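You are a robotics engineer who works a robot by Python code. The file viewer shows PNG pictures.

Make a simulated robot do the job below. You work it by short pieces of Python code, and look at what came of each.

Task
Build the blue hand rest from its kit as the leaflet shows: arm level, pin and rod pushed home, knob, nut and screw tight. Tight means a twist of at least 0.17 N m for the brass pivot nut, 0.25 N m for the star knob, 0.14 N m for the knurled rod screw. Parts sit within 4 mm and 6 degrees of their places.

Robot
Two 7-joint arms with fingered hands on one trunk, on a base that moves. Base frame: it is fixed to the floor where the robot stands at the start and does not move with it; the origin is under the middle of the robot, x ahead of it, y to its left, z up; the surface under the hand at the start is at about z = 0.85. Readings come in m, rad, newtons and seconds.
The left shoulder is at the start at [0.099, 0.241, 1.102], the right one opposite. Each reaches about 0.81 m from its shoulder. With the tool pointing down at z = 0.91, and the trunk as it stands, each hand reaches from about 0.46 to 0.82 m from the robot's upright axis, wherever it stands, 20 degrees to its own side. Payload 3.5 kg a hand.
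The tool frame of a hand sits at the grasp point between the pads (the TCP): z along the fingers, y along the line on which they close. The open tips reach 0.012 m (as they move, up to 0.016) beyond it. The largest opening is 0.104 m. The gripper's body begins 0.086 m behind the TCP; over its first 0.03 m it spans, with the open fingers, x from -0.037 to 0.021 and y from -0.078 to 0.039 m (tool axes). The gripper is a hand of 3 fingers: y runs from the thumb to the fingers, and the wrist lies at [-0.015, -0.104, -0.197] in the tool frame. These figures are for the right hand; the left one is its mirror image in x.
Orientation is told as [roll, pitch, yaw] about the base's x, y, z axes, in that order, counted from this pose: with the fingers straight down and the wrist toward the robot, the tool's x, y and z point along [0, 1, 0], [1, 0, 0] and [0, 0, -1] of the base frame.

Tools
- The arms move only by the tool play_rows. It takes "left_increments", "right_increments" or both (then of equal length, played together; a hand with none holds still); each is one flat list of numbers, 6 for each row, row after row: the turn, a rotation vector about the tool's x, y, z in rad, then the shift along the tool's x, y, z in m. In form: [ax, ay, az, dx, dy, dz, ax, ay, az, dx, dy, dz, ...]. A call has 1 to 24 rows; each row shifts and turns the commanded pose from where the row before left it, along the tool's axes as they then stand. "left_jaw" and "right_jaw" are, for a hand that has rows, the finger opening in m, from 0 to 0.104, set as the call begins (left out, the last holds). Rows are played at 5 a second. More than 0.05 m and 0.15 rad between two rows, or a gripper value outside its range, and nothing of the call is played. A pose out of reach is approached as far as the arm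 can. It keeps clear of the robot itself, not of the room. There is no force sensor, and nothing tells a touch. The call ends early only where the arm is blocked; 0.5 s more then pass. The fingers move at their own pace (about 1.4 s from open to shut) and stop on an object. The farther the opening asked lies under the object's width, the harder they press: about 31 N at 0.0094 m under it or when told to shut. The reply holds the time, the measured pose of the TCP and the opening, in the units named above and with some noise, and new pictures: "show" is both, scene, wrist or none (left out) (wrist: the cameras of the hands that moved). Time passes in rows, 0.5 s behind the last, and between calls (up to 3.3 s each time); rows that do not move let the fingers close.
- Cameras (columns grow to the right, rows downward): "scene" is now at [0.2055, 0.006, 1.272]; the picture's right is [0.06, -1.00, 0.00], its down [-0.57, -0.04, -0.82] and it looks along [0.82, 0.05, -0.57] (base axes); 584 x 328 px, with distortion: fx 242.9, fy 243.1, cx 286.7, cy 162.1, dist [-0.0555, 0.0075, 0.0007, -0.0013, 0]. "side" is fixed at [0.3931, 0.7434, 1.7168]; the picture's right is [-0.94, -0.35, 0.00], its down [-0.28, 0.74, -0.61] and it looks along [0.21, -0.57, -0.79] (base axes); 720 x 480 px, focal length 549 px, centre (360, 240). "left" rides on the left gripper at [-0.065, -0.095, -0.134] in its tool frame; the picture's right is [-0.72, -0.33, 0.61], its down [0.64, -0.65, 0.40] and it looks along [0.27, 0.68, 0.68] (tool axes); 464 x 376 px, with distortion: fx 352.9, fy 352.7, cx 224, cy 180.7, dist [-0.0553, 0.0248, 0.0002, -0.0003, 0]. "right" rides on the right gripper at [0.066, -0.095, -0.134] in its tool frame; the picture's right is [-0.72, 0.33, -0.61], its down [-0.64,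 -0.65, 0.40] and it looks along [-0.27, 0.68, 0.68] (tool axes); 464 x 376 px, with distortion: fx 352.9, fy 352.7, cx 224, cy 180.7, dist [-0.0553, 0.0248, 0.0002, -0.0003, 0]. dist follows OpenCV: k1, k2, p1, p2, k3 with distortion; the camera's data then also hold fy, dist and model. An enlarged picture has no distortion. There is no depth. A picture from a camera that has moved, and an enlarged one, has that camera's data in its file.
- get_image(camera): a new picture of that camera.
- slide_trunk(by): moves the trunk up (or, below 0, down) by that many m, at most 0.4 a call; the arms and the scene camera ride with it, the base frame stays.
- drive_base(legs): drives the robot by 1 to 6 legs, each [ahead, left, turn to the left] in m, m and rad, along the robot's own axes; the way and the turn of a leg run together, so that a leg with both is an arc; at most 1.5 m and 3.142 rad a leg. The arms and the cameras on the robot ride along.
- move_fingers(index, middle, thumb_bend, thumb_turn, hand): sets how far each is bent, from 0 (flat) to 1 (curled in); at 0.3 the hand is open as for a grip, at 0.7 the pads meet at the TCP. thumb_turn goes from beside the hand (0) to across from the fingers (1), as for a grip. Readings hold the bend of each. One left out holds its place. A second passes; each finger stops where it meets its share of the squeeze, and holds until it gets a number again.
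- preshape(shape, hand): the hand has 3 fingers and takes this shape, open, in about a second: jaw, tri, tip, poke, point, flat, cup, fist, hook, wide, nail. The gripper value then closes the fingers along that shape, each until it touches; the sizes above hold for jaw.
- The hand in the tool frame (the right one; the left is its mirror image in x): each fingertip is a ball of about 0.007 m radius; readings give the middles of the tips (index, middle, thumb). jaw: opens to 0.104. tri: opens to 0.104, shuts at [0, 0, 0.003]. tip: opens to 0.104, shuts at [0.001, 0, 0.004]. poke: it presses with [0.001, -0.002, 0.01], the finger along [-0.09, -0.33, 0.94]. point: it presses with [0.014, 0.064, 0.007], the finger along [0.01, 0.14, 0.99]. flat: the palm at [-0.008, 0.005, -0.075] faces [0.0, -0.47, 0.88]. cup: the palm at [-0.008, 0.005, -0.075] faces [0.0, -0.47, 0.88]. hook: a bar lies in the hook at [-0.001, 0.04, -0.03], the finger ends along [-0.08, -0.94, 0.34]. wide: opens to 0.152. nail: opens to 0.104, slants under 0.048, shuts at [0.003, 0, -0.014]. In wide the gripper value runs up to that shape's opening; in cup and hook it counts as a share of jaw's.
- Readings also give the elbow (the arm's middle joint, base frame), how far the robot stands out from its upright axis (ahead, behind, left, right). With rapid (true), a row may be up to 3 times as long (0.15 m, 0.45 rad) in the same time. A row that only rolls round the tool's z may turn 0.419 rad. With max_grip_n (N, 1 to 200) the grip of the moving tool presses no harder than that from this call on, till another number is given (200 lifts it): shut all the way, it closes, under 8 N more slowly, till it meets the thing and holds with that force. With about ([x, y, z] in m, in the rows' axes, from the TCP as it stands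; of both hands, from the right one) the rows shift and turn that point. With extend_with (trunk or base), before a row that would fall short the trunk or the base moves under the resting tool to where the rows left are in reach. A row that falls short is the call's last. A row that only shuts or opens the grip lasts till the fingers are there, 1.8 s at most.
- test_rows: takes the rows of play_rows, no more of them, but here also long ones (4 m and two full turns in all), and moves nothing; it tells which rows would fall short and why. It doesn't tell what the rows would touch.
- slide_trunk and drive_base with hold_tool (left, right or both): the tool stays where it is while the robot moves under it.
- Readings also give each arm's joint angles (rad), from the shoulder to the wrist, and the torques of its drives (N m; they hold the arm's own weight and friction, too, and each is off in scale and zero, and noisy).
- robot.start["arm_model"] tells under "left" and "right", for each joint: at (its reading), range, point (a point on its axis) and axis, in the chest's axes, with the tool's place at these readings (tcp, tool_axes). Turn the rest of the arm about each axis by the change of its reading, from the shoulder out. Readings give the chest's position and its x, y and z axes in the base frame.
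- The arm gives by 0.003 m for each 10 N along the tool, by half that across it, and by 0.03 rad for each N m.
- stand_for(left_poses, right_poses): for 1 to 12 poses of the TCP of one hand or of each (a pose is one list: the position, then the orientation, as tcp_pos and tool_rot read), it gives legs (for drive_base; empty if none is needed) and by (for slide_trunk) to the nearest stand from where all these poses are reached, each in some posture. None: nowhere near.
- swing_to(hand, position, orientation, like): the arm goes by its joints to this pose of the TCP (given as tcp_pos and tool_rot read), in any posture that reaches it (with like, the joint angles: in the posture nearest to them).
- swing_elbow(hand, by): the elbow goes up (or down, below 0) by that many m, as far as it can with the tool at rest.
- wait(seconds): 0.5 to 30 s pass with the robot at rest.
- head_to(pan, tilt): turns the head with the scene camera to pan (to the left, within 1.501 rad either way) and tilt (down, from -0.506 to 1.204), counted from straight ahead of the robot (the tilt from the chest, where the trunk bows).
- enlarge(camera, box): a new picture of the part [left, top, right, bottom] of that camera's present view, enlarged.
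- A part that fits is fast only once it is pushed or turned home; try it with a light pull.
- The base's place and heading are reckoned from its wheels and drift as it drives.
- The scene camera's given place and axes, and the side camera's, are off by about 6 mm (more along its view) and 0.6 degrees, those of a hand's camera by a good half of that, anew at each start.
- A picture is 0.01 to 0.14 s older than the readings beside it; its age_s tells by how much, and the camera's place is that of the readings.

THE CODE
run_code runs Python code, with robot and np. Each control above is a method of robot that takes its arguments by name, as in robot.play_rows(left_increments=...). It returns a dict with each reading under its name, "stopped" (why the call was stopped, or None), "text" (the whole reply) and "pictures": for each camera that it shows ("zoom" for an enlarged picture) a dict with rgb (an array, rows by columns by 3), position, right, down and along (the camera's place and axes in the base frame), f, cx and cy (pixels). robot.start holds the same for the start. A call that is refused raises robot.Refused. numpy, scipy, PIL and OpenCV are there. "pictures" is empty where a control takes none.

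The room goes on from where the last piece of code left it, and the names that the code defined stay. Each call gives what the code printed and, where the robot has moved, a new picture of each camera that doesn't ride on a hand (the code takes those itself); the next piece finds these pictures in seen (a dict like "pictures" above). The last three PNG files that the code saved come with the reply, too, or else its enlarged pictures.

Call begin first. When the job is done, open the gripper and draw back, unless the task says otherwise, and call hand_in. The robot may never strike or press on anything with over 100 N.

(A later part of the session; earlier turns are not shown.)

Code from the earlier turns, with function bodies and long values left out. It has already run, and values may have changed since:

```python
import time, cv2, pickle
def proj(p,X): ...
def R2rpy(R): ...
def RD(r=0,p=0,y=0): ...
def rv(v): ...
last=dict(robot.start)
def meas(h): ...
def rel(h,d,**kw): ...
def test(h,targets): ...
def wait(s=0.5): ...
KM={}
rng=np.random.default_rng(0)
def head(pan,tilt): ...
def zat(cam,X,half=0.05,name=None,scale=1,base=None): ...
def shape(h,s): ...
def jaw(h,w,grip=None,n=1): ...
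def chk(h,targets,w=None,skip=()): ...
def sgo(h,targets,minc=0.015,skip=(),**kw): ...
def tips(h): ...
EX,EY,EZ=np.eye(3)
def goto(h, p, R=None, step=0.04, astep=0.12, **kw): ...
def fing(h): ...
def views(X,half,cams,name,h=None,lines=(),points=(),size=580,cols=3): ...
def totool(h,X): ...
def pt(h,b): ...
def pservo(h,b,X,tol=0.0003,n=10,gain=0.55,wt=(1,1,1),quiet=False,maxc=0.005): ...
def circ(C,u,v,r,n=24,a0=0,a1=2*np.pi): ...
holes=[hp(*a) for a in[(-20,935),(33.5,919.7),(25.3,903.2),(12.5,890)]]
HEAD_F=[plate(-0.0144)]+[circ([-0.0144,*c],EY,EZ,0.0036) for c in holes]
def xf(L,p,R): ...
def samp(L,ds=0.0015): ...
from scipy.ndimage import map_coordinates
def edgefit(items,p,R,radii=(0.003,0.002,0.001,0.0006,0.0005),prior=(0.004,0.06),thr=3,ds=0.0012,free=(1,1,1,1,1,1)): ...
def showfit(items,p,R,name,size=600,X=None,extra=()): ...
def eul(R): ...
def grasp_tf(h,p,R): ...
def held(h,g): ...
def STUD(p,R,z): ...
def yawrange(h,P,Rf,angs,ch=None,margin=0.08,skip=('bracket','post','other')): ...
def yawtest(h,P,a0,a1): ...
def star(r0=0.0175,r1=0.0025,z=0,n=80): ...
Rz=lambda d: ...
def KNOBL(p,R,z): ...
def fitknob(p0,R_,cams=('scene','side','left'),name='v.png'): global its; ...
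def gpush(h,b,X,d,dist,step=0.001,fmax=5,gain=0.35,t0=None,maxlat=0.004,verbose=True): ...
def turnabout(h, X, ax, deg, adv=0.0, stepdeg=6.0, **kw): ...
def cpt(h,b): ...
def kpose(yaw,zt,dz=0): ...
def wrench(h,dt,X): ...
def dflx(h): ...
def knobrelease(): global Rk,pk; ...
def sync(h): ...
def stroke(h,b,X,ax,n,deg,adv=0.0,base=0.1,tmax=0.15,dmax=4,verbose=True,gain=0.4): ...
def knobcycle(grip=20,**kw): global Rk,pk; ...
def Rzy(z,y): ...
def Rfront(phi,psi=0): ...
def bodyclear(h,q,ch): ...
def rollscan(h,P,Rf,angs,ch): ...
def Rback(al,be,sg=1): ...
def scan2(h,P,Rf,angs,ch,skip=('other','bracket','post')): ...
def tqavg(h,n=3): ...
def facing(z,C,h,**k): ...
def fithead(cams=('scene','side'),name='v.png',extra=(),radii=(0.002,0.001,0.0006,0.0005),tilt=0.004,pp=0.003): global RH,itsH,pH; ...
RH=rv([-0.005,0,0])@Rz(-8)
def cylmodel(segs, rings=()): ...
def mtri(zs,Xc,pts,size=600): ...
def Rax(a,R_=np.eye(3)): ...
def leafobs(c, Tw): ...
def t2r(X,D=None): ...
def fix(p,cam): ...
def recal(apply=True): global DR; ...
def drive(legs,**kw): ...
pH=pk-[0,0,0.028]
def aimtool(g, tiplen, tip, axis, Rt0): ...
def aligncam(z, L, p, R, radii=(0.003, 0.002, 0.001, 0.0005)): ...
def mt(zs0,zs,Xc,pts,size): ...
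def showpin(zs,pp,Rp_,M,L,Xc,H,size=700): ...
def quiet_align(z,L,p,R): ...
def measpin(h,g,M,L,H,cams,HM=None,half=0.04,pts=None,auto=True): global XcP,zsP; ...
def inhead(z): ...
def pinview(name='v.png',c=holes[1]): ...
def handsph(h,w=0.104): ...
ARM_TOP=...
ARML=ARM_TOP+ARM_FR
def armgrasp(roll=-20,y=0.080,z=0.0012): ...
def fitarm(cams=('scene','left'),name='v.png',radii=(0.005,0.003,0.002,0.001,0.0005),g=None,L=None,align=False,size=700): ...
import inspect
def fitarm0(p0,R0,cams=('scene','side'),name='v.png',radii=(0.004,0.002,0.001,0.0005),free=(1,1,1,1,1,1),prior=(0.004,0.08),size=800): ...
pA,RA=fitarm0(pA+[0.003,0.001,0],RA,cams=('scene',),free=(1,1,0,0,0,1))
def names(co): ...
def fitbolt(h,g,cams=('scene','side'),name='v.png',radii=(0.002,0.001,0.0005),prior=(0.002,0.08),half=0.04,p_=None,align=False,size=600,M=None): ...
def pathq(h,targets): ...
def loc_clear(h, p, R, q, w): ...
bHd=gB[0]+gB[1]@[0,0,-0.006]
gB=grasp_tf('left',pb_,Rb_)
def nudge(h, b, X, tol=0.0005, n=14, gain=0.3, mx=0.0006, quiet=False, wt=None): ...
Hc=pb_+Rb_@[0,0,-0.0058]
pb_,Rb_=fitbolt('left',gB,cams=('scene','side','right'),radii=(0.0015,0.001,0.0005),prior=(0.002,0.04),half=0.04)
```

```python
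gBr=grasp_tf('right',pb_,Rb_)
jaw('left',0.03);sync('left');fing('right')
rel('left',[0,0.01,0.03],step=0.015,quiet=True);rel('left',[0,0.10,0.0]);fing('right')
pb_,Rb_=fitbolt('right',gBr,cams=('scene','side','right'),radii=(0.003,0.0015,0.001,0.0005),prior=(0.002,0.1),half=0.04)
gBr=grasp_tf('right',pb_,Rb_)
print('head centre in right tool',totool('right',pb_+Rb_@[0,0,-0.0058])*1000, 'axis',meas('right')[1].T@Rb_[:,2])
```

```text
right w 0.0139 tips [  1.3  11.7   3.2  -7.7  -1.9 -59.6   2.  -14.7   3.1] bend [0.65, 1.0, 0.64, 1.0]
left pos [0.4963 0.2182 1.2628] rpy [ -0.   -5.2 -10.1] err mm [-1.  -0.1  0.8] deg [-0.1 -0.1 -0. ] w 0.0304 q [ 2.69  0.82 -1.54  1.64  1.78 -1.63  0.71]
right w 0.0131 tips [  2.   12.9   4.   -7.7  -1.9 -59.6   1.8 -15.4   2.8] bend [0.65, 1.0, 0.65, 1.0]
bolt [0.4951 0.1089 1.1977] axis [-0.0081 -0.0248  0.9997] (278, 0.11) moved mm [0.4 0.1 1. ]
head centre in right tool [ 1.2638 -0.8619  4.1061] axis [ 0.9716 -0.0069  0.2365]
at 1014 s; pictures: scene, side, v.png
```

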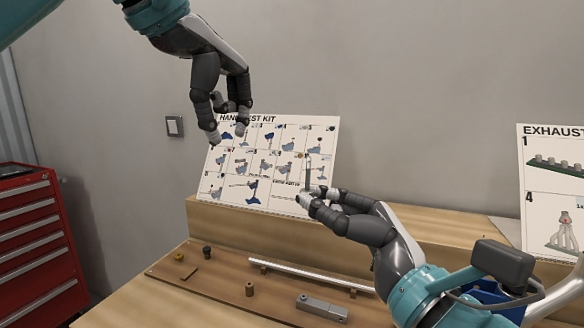

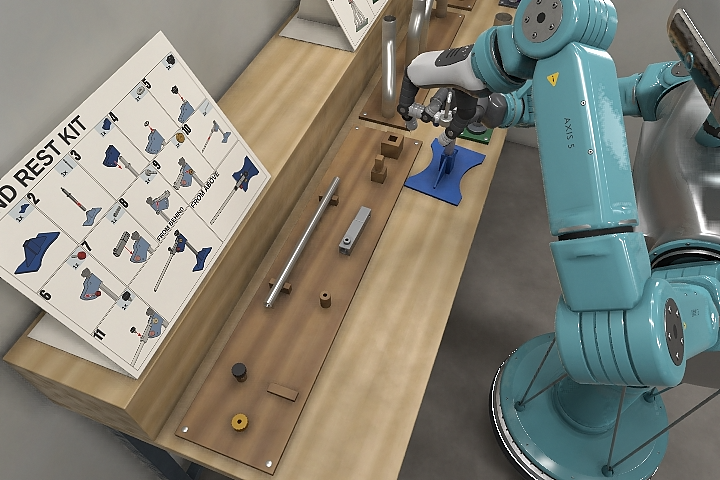

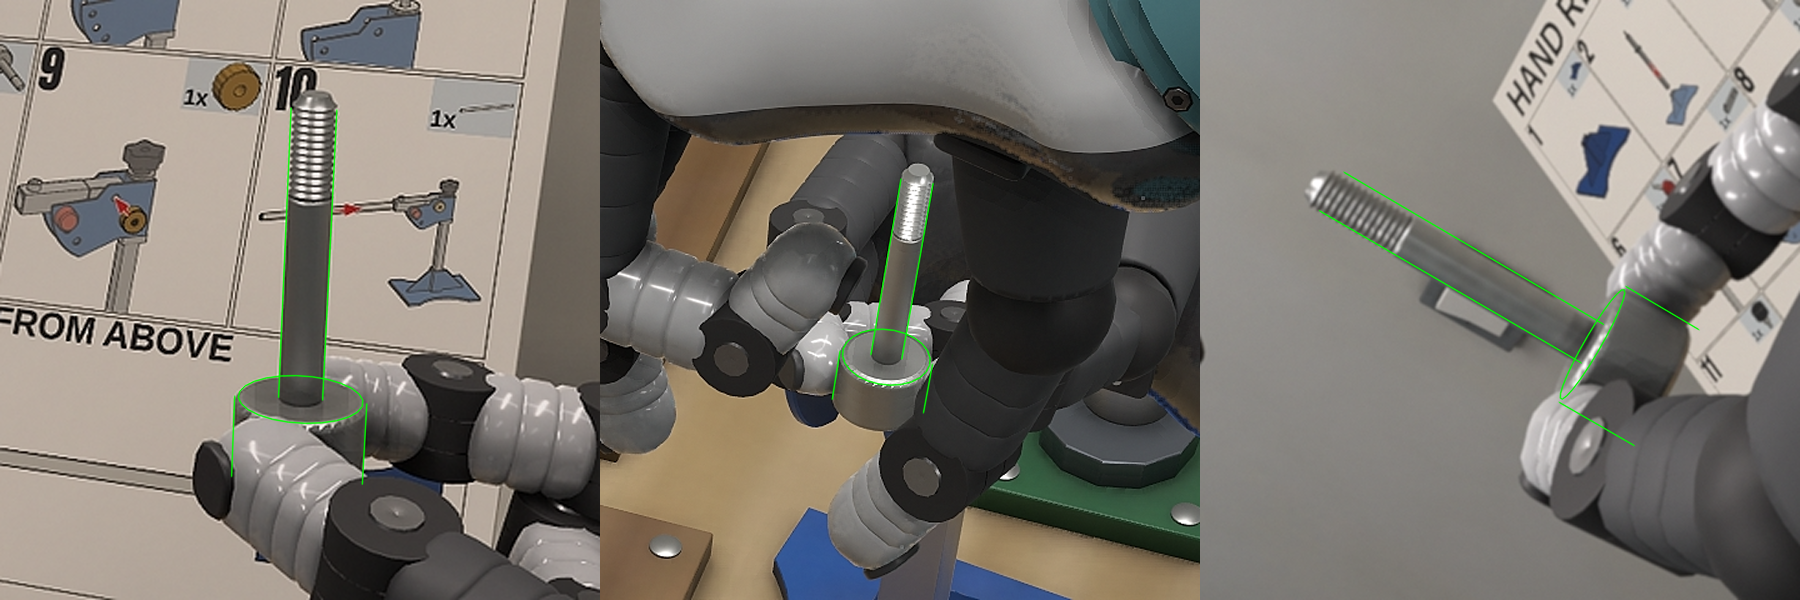

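```python
rel('left',[0.03,0.08,0.0],quiet=True)
print(sgo('right',[([0.50,0.05,1.225],RD(95,0,0)),([0.51,-0.05,1.25],RD(85,0,0)),([0.53,-0.27,1.24],RD(85,0,0))],step=0.025));fing('right');print(last['right_elbow'])
HP=pH+RH@[0,*holes[0]];nH=RH[:,0]
def boltpose(xt,al=35,dy=0,dz=0,g=None):
    # right tool pose with the bolt's tip at head-x = xt on the pivot axis
    g=g or gBr;g2=(g[0],g[1]@np.diag([1,-1,-1.]))
    return aimtool(g2,0.043,pH+RH@[xt,holes[0][0]+dy,holes[0][1]+dz],-RH[:,0],RH@Rback(al,14))
P1,Rt1,bT=boltpose(0.03);print(P1,np.degrees(R2rpy(Rt1)))
tg=[(P1+[0.01,-0.05,0.11],Rt1),(P1+[0.01,0,0.03],Rt1),(P1,Rt1),boltpose(-0.02)[:2]]
print(chk('right',tg[:3],w=0.02),test('right',tg)[:300],pathq('right',tg))
print(KM['right']['rng'])
```

```text
right pos [ 0.5285 -0.2696  1.24  ] rpy [84.7 -0.1  0.1] err mm [-1.5  0.4  0. ] deg [-0.3 -0.1  0.1] w 0.0133 q [ 1.34  1.33 -0.52  1.78  2.32 -0.84  0.93]
True
right w 0.0133 tips [  2.   12.9   4.   -7.7  -1.9 -59.6   0.2 -14.8   2.4] bend [0.65, 1.0, 0.64, 1.0]
[0.2043, -0.5335, 1.0822]
[ 0.6007 -0.1164  1.0849] [ 13.5754 -34.6771  81.4152]
((0.045, 'bracket', 0), True) every row is in reach
right fingertips at the last pose, as now bent (base frame): [[0.548, -0.096, 1.089], [0.566, -0.145, 1.129], [0.546, -0.12, 1.074]] [ 1.4207  0.5918 -0.6011  1.4084  2.1093 -1.4219 -0.6277]
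[[-1.1519  2.9671]
 [-0.4014  2.5656]
 [-2.5656  2.5656]
 [ 0.0349  2.5133]
 [-2.8623  2.8623]
 [-2.0071  2.0071]
 [-3.002   3.002 ]]
at 1019 s; pictures: scene, side
```

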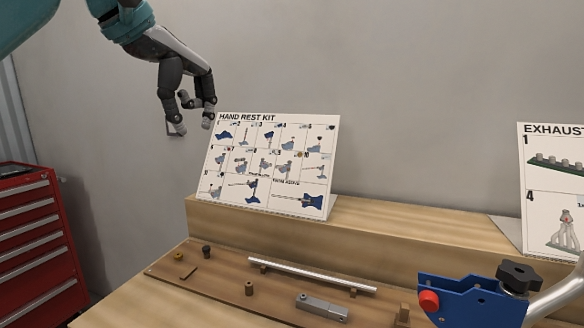

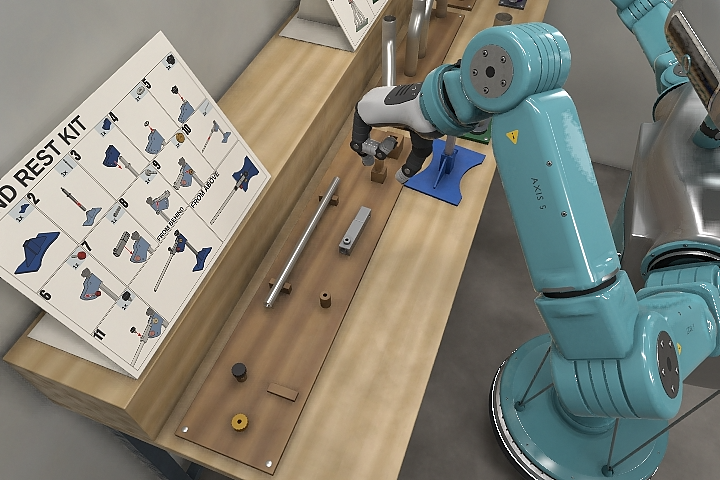

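```python
shape('left','jaw');jaw('left',0.05,grip=200);sync('left');head(0.2,0.6)
Pg,Rg=armgrasp(-8,0.040,0.0055)
RAt=RH@rv([np.radians(3.5),0,0]);Rf=RAt@RD(-8,0,0);Pf=HP+RAt@[0,0.04,0.0055]-Rf@[0,0,0.0037]
print(test('left',[(Pg+[0,0,0.05],Rg),(Pg,Rg),(Pg+[0,0,0.1],Rg),(Pf+[0,0.1,0.05],Rf),(Pf+[0,0,0.04],Rf),(Pf,Rf)])[:200])
print(sgo('left',[([0.60,0.2,1.1],RD(-5,0,-5)),(Pg+[0,0,0.045],Rg)]))
pA,RA=fitarm0(pA,RA,cams=('scene',),free=(1,1,0,0,0,1),radii=(0.002,0.001,0.0005),name='w.png')
Pg,Rg=armgrasp(-8,0.040,0.0055)
goto('left',Pg+[0,0,0.015],Rg,tol=0.001);goto('left',Pg,Rg,tol=0.0007,n=5)
nudge('left',np.zeros(3),Pg,n=8)
print((tips('left')-pA)@RA*1000)
Z=views(pA+RA@[0,0.04,0.005],0.04,('scene','left'),'v.png',h='left',lines=xf(ARML,pA,RA),size=800)
```

```text
every row is in reach
left fingertips at the last pose, as now bent (base frame): [[0.56, -0.074, 1.087], [0.563, -0.057, 1.086], [0.497, -0.059, 1.087]]
left pos [0.6401 0.1055 0.9248] rpy [-7.7 -0.1 -2.5] err mm [ 2.5  0.2 -0.8] deg [ 0.1 -0.1  0.2] w 0.0503 q [ 2.04  0.56 -1.85  1.67  1.19 -1.01  1.28]
True
arm [0.6357 0.0652 0.8713] [ 0.17  0.06 -2.65] (336, 0.02)
left at [0.6376 0.1052 0.8955] off mm [ 0.02 -0.45 -0.08] deg [-0.09 -0.23 -0.1 ] cmd off [-1.4 -1.   0.8] n 4
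left at [0.638  0.1061 0.8809] off mm [0.42 0.45 0.32] deg [-0.07 -0.    0.02] cmd off [-2.3 -1.9  1.1] n 2
point off mm [-0.58 -0.15  0.72] n 7
[[ 31.2293  34.0365   6.6417]
 [ 31.2242  51.2352   4.7068]
 [-33.0725  39.6585   7.2479]]
at 1036 s; pictures: scene, side, w.png, v.png
```

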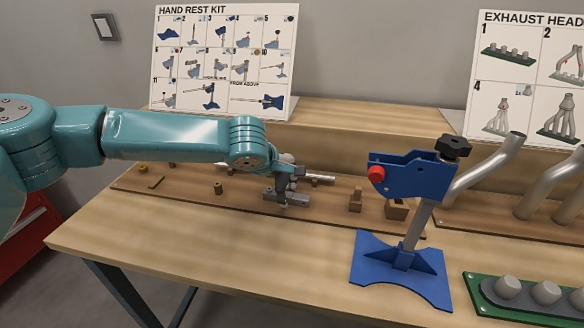

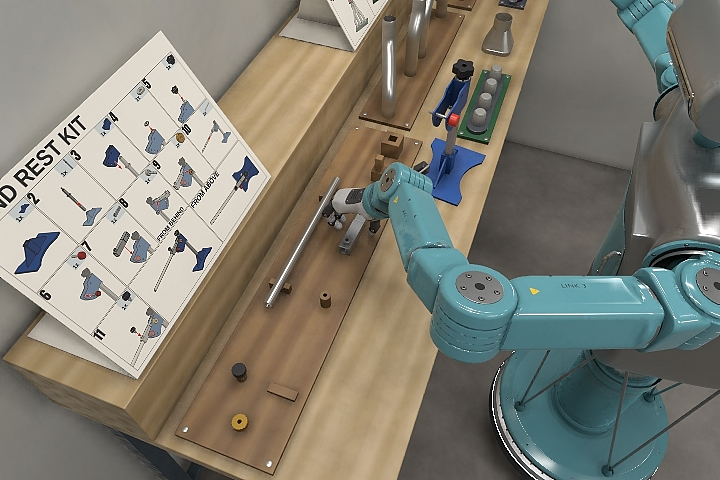

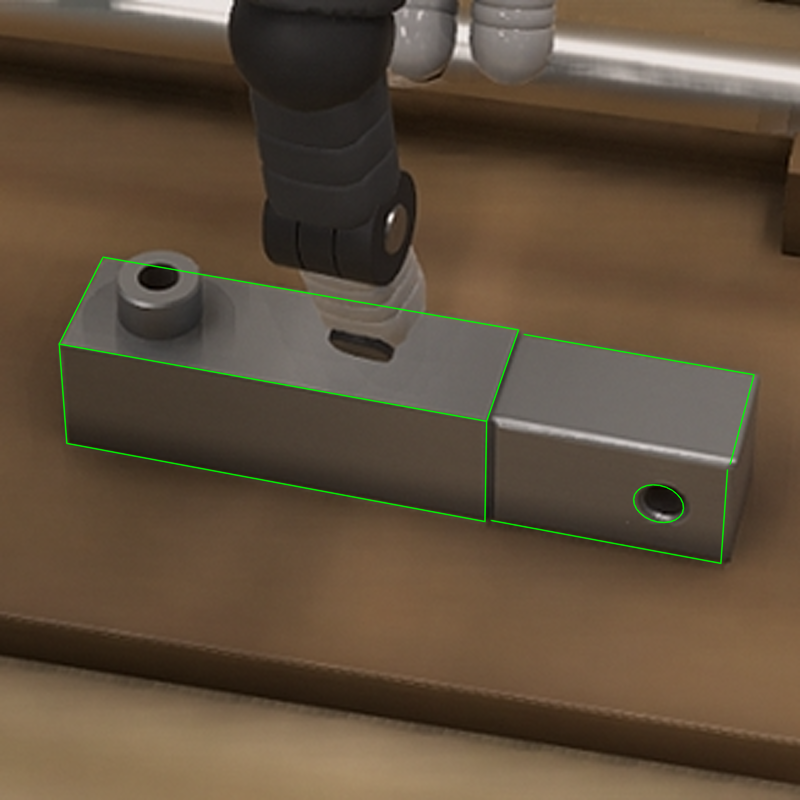

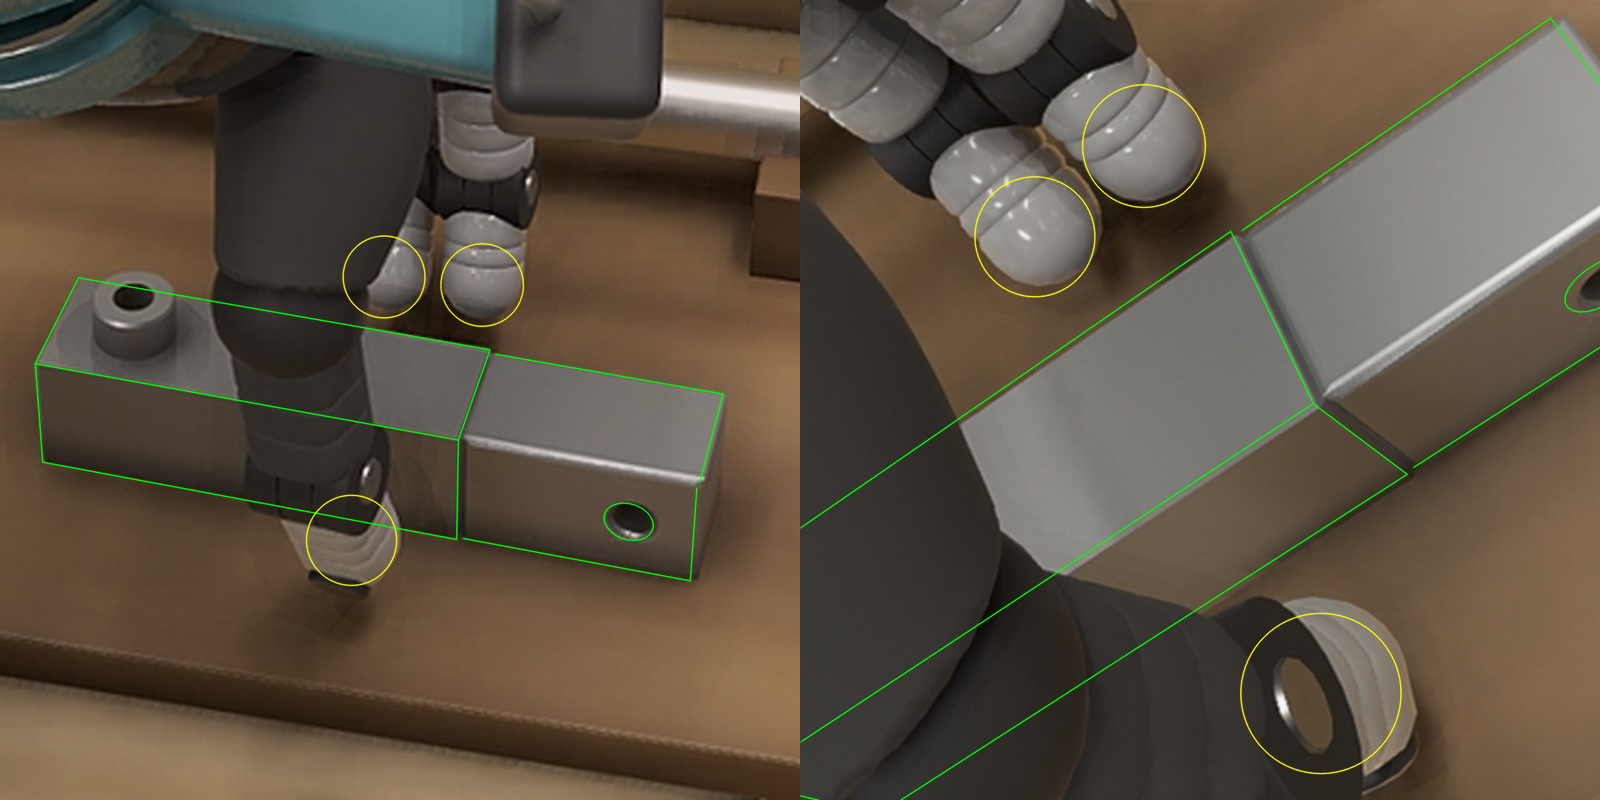

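```python
rel('left',[0,0,-0.0012],quiet=True,extra=2)
print((tips('left')-pA)@RA*1000)
jaw('left',0.0,grip=200);jaw('left',0.0);fing('left');print((tips('left')-pA)@RA*1000)
gA=grasp_tf('left',pA,RA)
rel('left',[0,0,0.009],step=0.003);fing('left')
pa_,Ra_=fitarm(('scene','left'),radii=(0.003,0.002,0.001,0.0005));gA=grasp_tf('left',pa_,Ra_);print((tips('left')-pa_)@Ra_*1000)
wait(10)
pa_,Ra_=fitarm(('scene','left'),radii=(0.002,0.001,0.0005),name='w.png');gA=grasp_tf('left',pa_,Ra_);print((tips('left')-pa_)@Ra_*1000);fing('right')
```

```text
[[ 31.2314  34.0312   4.8417]
 [ 31.2262  51.2299   2.9068]
 [-33.0705  39.6532   5.4479]]
left w 0.0141 tips [ -1.9  13.3   3.5  11.6  12.1   3.9   0.1 -17.9   3.5] bend [0.66, 0.66, 0.61, 1.0]
[[ 12.6551  37.4401   4.8139]
 [ 11.4824  50.7521   2.5192]
 [-18.5408  39.4727   4.4668]]
left pos [0.6372 0.1048 0.8882] rpy [-7.9  0.1 -2.6] err mm [ 1.9  2.  -1.5] deg [ 0.  -0.2  0.2] w 0.013 q [ 1.98  0.56 -1.88  1.68  1.11 -0.96  1.33]
left w 0.013 tips [ -3.5  12.9   4.   11.6  12.1   3.9   0.1 -17.9   3.5] bend [0.66, 0.66, 0.61, 1.0]
arm [0.6367 0.0655 0.8792] [1.19 6.16 0.78] (382, 0.25)
[[ 13.039   34.5942   6.1753]
 [ 13.3592  49.54     3.8988]
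 [-17.3109  40.0222   2.8183]]
arm [0.6406 0.0659 0.8763] [ 4.32 10.83  6.68] (418, 0.25)
[[ 12.9341  32.2338   7.8428]
 [ 13.5433  51.268    4.9399]
 [-17.6781  39.6694   3.7409]]
right w 0.0137 tips [ -0.6  12.    4.6  -7.7  -1.9 -59.6   0.1 -15.    2.9] bend [0.65, 1.0, 0.64, 1.0]
at 1050 s; pictures: scene, side, v.png, w.png
```

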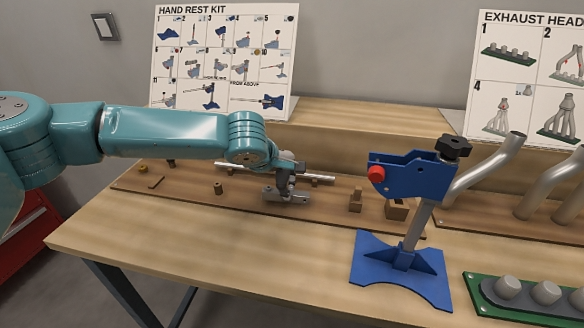

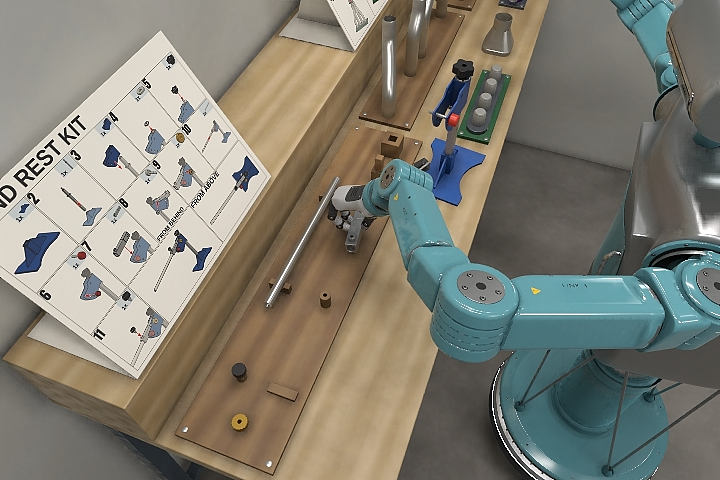

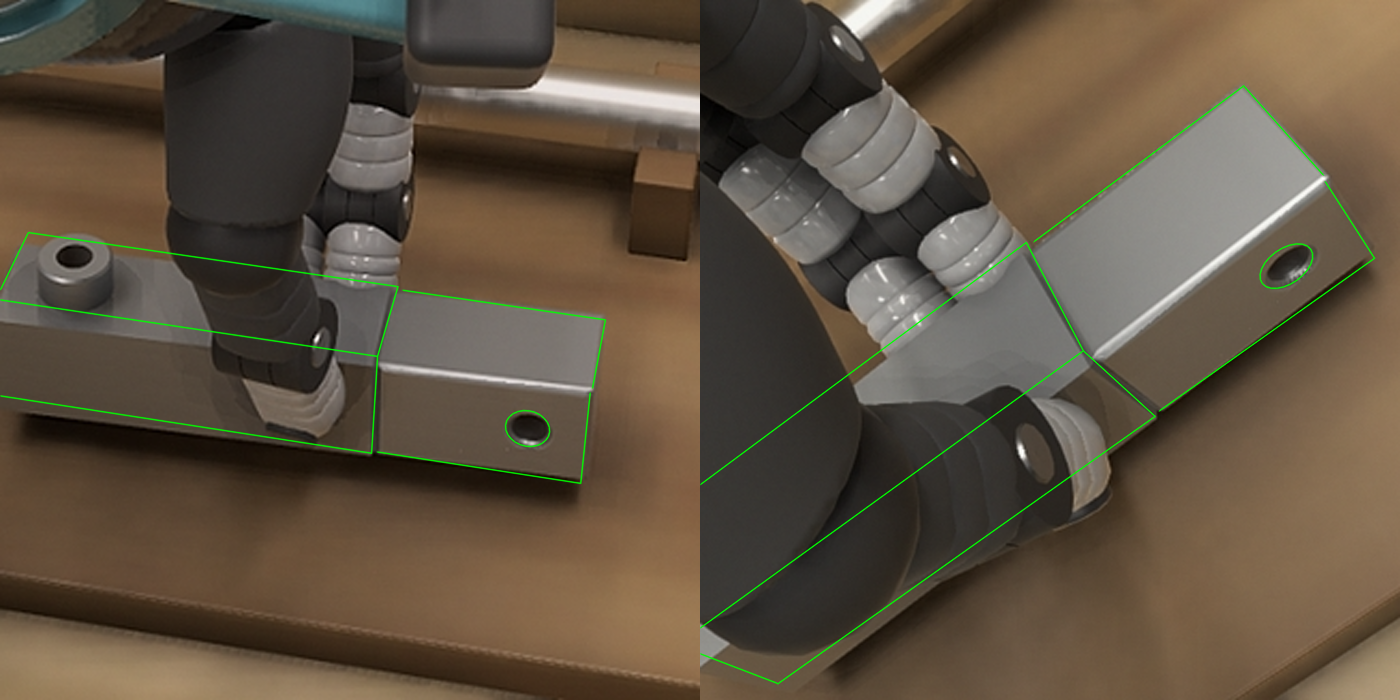

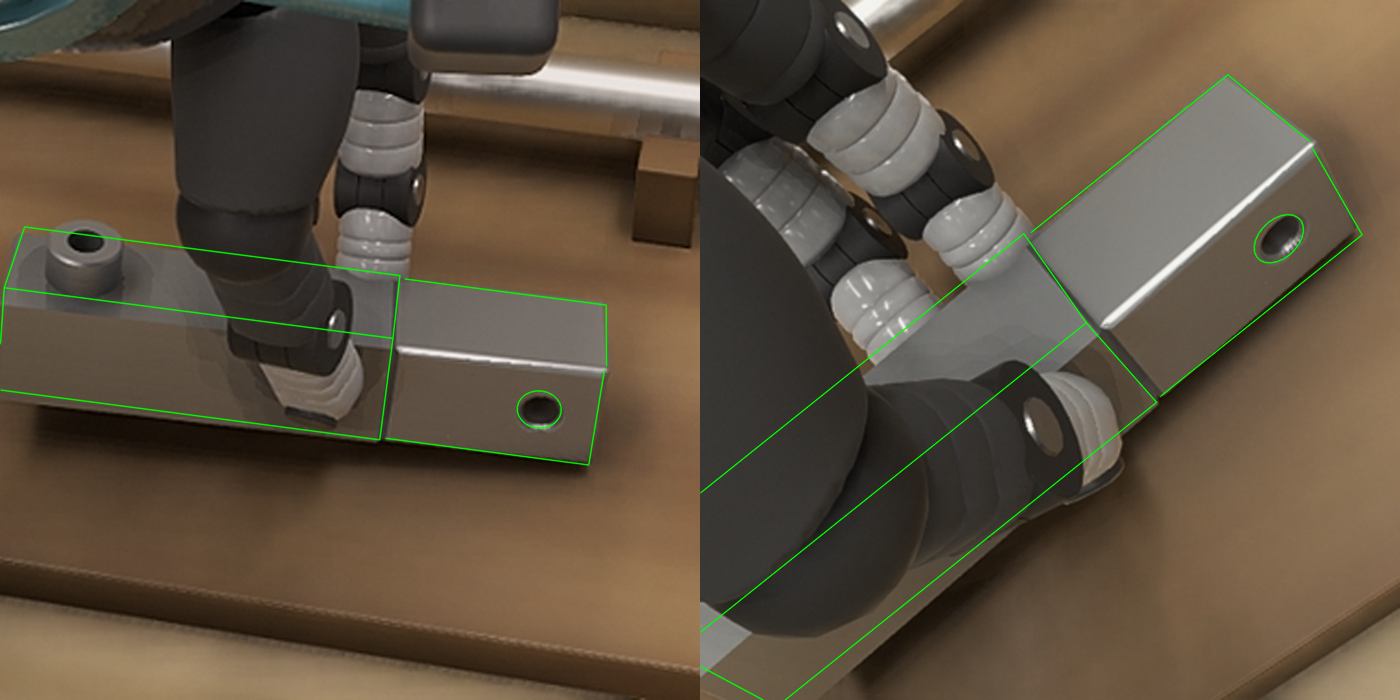

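```python
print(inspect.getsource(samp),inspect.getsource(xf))
def edgescore(items,p,R,ds=0.0012):
    tot=0
    for z,L in items:
        if 'blur' not in z: z['blur']=cv2.GaussianBlur(np.ascontiguousarray(z['rgb']).astype(np.float32),(0,0),1.0)
        im=z['blur'];P,Tn=samp(L(p,R,z) if callable(L) else L,ds);W=P@R.T+p;u=proj(z,W);t=proj(z,W+Tn@R.T*1e-4)-u;t/=np.linalg.norm(t,axis=1)[:,None]+1e-12;nr=np.c_[-t[:,1],t[:,0]]
        H,Wd=im.shape[:2];ok=(u[:,0]>3)&(u[:,0]<Wd-4)&(u[:,1]>3)&(u[:,1]<H-4)
        f=lambda o:np.stack([map_coordinates(im[...,c],[(u+o)[:,1],(u+o)[:,0]],order=1) for c in range(3)],1)
        gn=np.linalg.norm(f(nr*1.5)-f(-nr*1.5),axis=1);gt=np.linalg.norm(f(t*1.5)-f(-t*1.5),axis=1)
        tot+=(np.clip(gn-1.5*gt,0,18)*ok).sum()/18
    return tot
def multifit(items,p,R,n=24,sp=0.002,sr=0.06,C=(0,0.04,0),radii=(0.002,0.001,0.0005),prior=(0.006,0.15)):
    C=np.array(C);out=[]
    for k in range(n):
        Q=rv(rng.normal(0,sr,3)*(k>0));Xc=p+R@C;p1=Xc+rng.normal(0,sp,3)*(k>0)-Q@R@C
        try: p2,R2,q=edgefit(items,p1,Q@R,radii=radii,prior=prior)
        except Exception as e: continue
        out.append((edgescore(items,p2,R2),p2,R2,q))
    out.sort(key=lambda o:-o[0]);print('scores',[round(o[0]) for o in out[:8]])
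    return out[0][1:]
ARMB=ARML+[circ([0,0.0855,0.019],EX,EY,0.0036)]
ARMS=ARM_TOP+[circ([0,0.0855,0.019],EX,EY,0.0036),np.array([[0.011,0.099,0.011],[0.011,0.099,-0.011],[-0.011,0.099,-0.011],[-0.011,0.099,0.011]]),circ([0,0.099,0],EX,EZ,0.0086)]
def fitblock(cams=('scene','left','side'),name='v.png',n=16,sp=0.0015,sr=0.05,pr=None,align=False,size=600,L=None,half=0.062,C=(0,0.044,0)):
    global itsA
    p_,R_=pr or held('left',gA);Xc=p_+R_@np.array(C)
    zs=[zat(c,Xc,half) for c in cams]
    if align: zs=[aligncam(z,HEAD_F,pH,RH) if z['cam'] in('left','right') else z for z in zs]
    itsA=[(z,(L or {}).get(z['cam'],ARMS if z['cam']=='side' else ARMB)) for z in zs]
    p,R,q=multifit(itsA,p_,R_,n,sp,sr);print('block',p,eul(R),q)
    if name: showfit(itsA,p,R,name,X=Xc,size=size)
    return p,R
import time;t_=time.time()
pa_,Ra_=fitblock(pr=(pa_+[-0.001,0,0.001],Rz(4)@rv([0,0.05,0])),n=24,sp=0.002,sr=0.07);print(time.time()-t_)
gA=grasp_tf('left',pa_,Ra_);print((tips('left')-pa_)@Ra_*1000);fing('left')
```

```text
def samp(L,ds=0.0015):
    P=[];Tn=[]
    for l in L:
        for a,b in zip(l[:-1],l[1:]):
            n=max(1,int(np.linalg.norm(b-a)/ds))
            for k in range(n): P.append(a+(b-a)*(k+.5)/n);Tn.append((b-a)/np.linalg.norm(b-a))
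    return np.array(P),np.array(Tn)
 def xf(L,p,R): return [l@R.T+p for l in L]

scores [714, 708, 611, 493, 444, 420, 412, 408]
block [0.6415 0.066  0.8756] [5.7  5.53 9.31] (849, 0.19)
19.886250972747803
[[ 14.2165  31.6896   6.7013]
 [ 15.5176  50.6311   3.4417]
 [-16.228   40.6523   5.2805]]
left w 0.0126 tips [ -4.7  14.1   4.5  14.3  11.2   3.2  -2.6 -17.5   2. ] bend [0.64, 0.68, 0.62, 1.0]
at 1050 s; pictures: v.png
```

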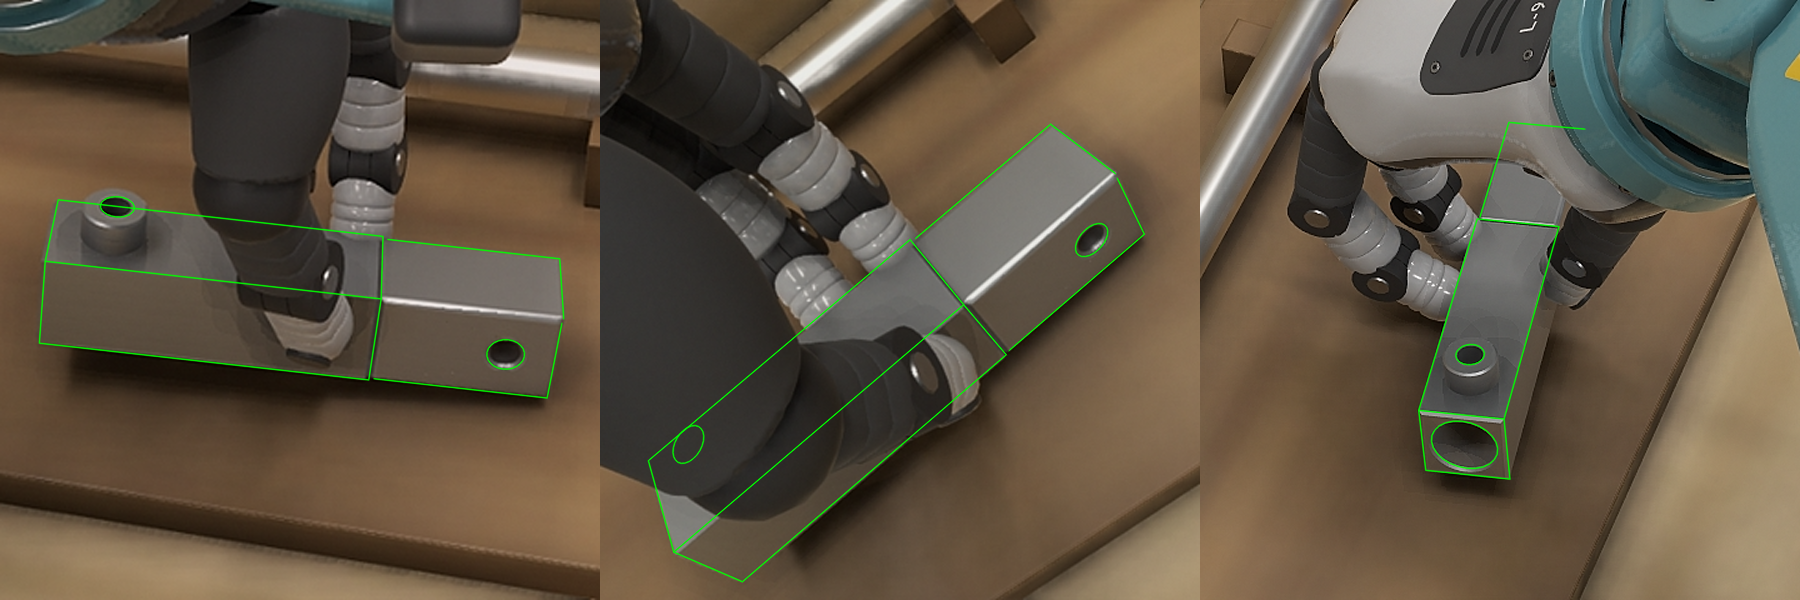

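```python
rel('left',[0,0,0.003],quiet=True)
for k_ in range(2):
    wait(8)
    pa_,Ra_=fitblock(n=6,sp=0.001,sr=0.03);gA=grasp_tf('left',pa_,Ra_);print(((tips('left')-pa_)@Ra_*1000).ravel());fing('left')
fing('right')
```

```text
scores [302, 284, 279, 246, 238, 227]
block [0.6418 0.0683 0.8767] [ 9.91  3.56 11.96] (485, 0.3)
[ 1.8095 33.2369  9.6725  6.4873 50.2167  4.3447  3.1036 41.2204  8.5825]
left w 0.0 tips [-6.2  1.6  2.4 12.2  1.5  2.3  1.8  0.8  1. ] bend [0.71, 0.72, 0.71, 1.0]
scores [339, 336, 322, 291, 280, 240]
block [0.6429 0.0693 0.874 ] [11.03  6.21 13.53] (554, 0.32)
[-1.1475 34.2585 11.7341  5.5385 47.7008  6.6357  7.1864 39.8027 13.3769]
left w 0.0 tips [-6.1 -0.7  1.8  9.6  1.4  2.5  0.9  6.  -1.2] bend [0.72, 0.72, 0.74, 1.0]
right w 0.0137 tips [ -0.6  12.    4.6  -7.7  -1.9 -59.6   0.7 -14.8   3. ] bend [0.65, 1.0, 0.64, 1.0]
at 1069 s; pictures: scene, side, v.png
```

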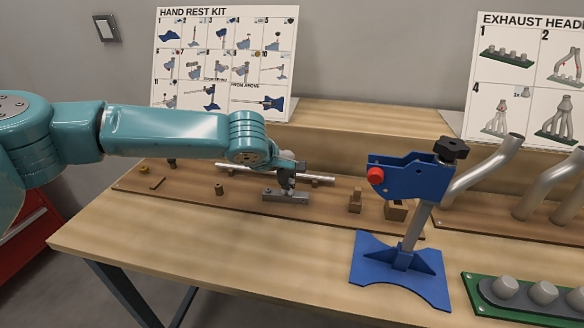

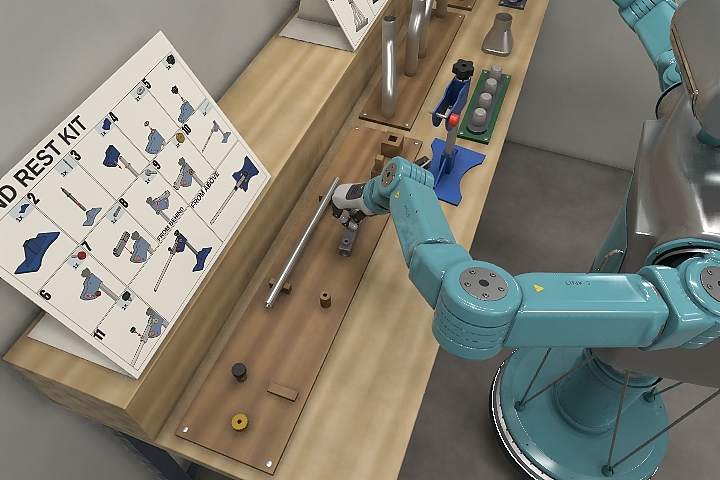

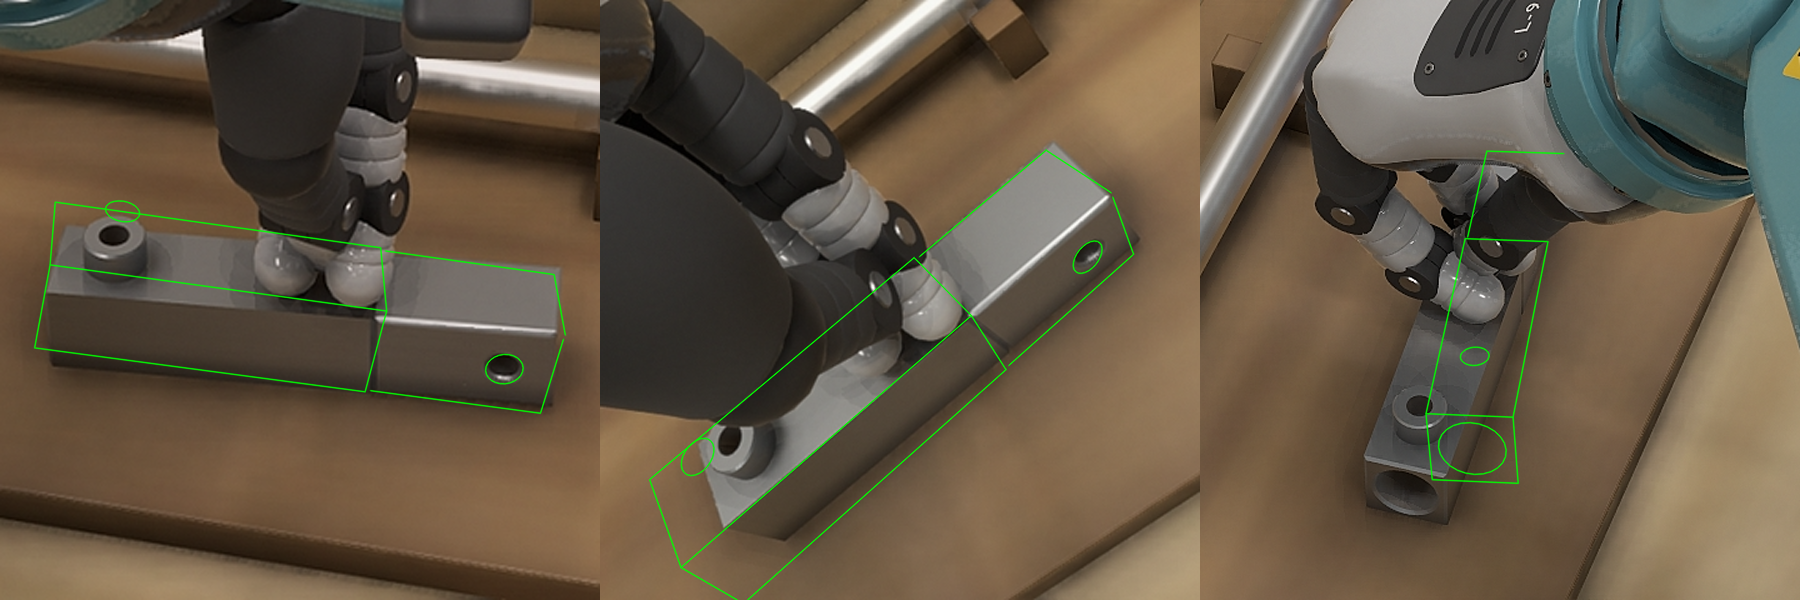

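```python
rel('left',[0,0,0.015],quiet=True);jaw('left',0.05);sync('left');rel('left',[0,0.0,0.03]);fing('left')
pA,RA=fitblock(cams=('scene','side'),pr=(np.array([0.640,0.068,0.8713]),Rz(2)),n=20,sp=0.002,sr=0.04,size=800)
```

```text
left pos [0.6384 0.1042 0.9369] rpy [-8.  -0.1 -2.7] err mm [ 0.6 -0.4 -0.3] deg [0. 0. 0.] w 0.0487 q [ 2.04  0.57 -1.83  1.67  1.21 -1.03  1.26]
left w 0.0487 tips [ -6.4  31.5   4.2  11.3  32.3   4.5  -0.2 -32.6   2.5] bend [0.51, 0.51, 0.51, 1.0]
scores [554, 342, 335, 265, 260, 255, 233, 224]
block [0.6463 0.0689 0.8724] [-0.53  0.15  4.74] (465, 0.1)
at 1072 s; pictures: scene, side, v.png
```

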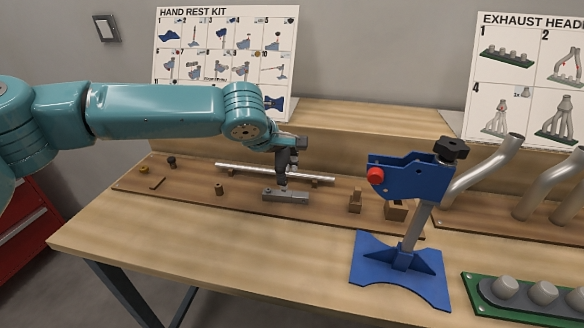

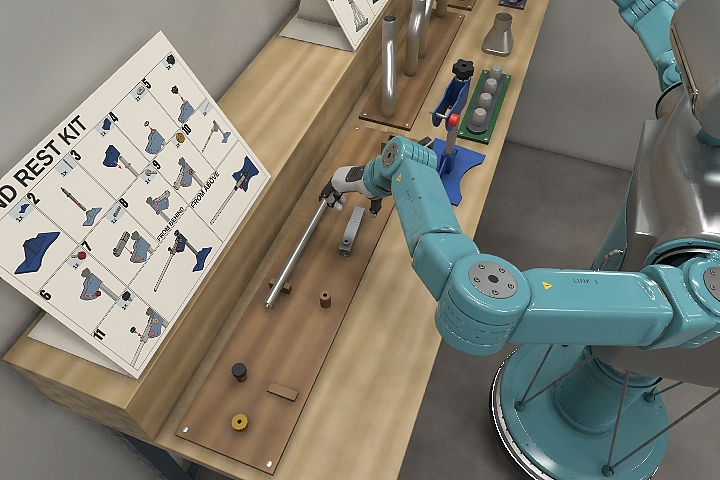

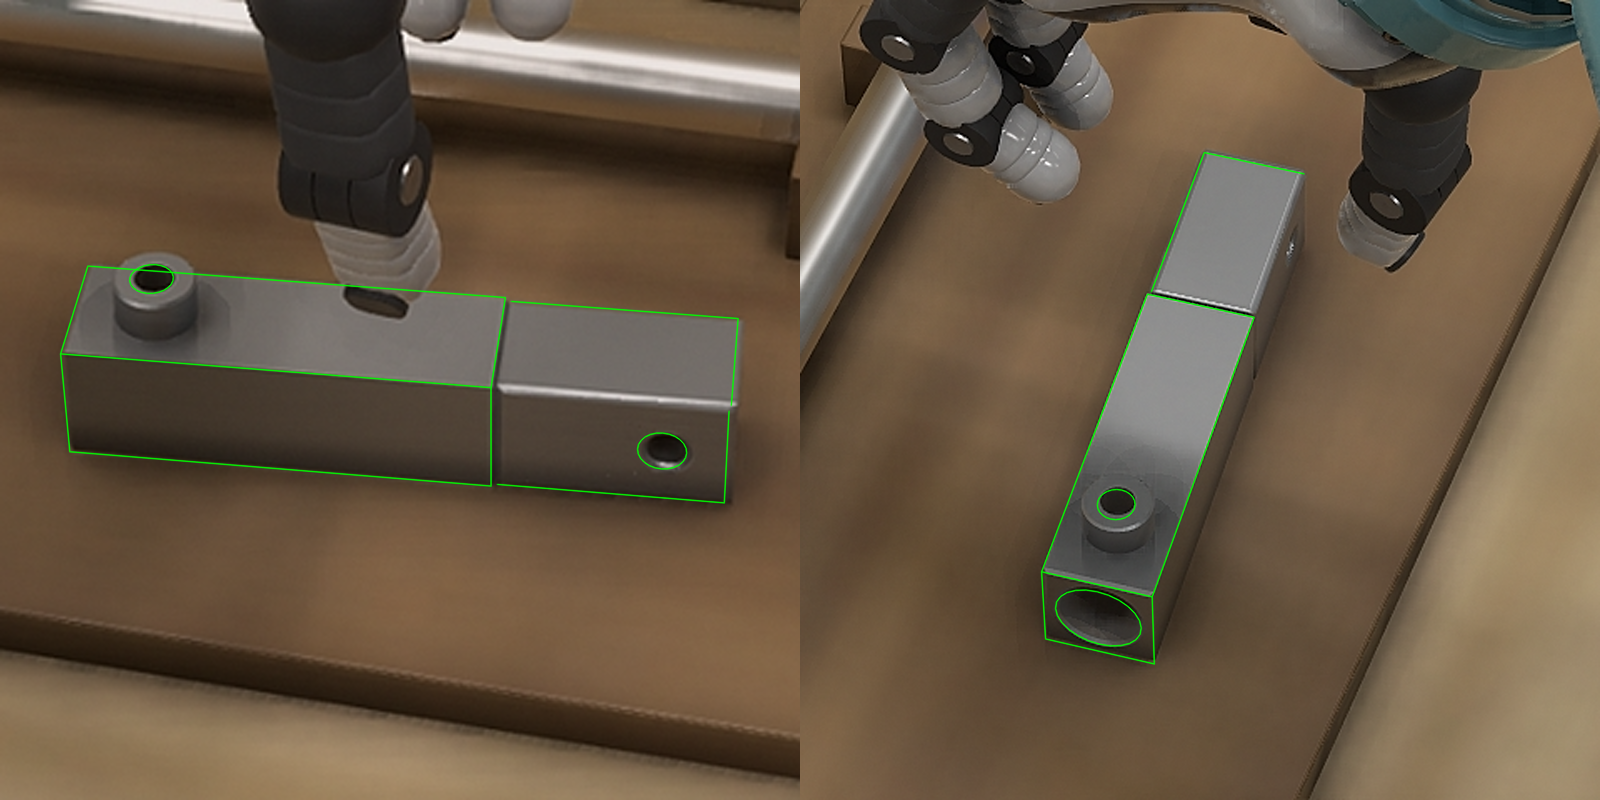

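```python
pA[2]=0.8718;RA=Rz(eul(RA)[2])
def grabblock(roll,y,z,w,open_=0.045):
    global gA
    Pg,Rg=armgrasp(roll,y,z);Pg=Pg+RA@[0.001,0,0]
    jaw('left',open_,grip=200)
    goto('left',Pg+[0,0,0.008],Rg,tol=0.001,n=4,quiet=True);goto('left',Pg+[0,0,0.001],Rg,tol=0.001,n=3,quiet=True)
    nudge('left',np.zeros(3),Pg,n=6,tol=0.0007)
    jaw('left',w,grip=200);fing('left');print(((tips('left')-pA)@RA*1000).ravel())
    gA=grasp_tf('left',pA,RA)
def track(n=3,cams=('scene','left','side'),name='v.png',**k):
    global gA,pa_,Ra_
    pa_,Ra_=fitblock(cams=cams,n=n,sp=0.001,sr=0.025,name=name,**k);gA=grasp_tf('left',pa_,Ra_)
    T=(tips('left')-pa_)@Ra_*1000;print(' t',last['clock'],'tips in block',T.ravel().round(1),'w',last['left_width'],'tool',(np.array(last['left_fingertips'])[:,:2].ravel()*1000).round(1));return T
grabblock(-20,0.0365,0.0013,0.0145)
rel('left',[0,0,0.008],step=0.004,quiet=True)
for k_ in range(4):
    T=track(n=5)
    if T[:,2].max()>6.5 or k_==3: break
    wait(4)
```

```text
point off mm [0.09 0.3  0.62] n 1
left w 0.0181 tips [ -4.7  14.7   4.   11.1  16.    3.1  -0.7 -15.9   1.9] bend [0.64, 0.63, 0.63, 1.0]
[ 15.4914  32.0929   3.3363  16.7781  47.2347  -1.2689 -15.1086  36.5633   3.9896]
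scores [578, 576, 571, 388, 339]
block [0.6475 0.0689 0.88  ] [-0.9  -0.56  4.28] (745, 0.18)
 t 1079.5 tips in block [ 14.3  31.3   4.8  15.9  47.1  -0.5 -15.9  36.8   4.6] w 0.0192 tool [ -5.6  14.2  11.1  16.    0.  -16. ]
scores [591, 557, 556, 556, 346]
block [0.6464 0.0683 0.8816] [-2.18  0.46  4.15] (726, 0.17)
 t 1083.5 tips in block [ 15.7  31.    3.7  16.9  47.6  -1.2 -15.1  37.3   2.7] w 0.0185 tool [ -6.5  14.7  10.8  16.1   0.1 -16. ]
scores [611, 608, 606, 601, 322]
block [0.647  0.0688 0.8807] [-1.23 -0.4   6.03] (763, 0.18)
 t 1087.5 tips in block [ 16.2  30.    3.9  16.4  46.9  -0.7 -15.4  37.6   3.1] w 0.0181 tool [ -6.5  14.7  11.   14.6   0.4 -17. ]
scores [591, 591, 590, 589, 539]
block [0.6467 0.069  0.8805] [-1.81 -0.66  5.6 ] (736, 0.17)
 t 1091.5 tips in block [ 16.2  29.9   4.3  16.   47.1  -0.3 -15.4  37.2   3.7] w 0.017 tool [ -6.5  14.7  11.3  14.4   0.4 -17. ]
at 1092 s; pictures: scene, side, v.png
```

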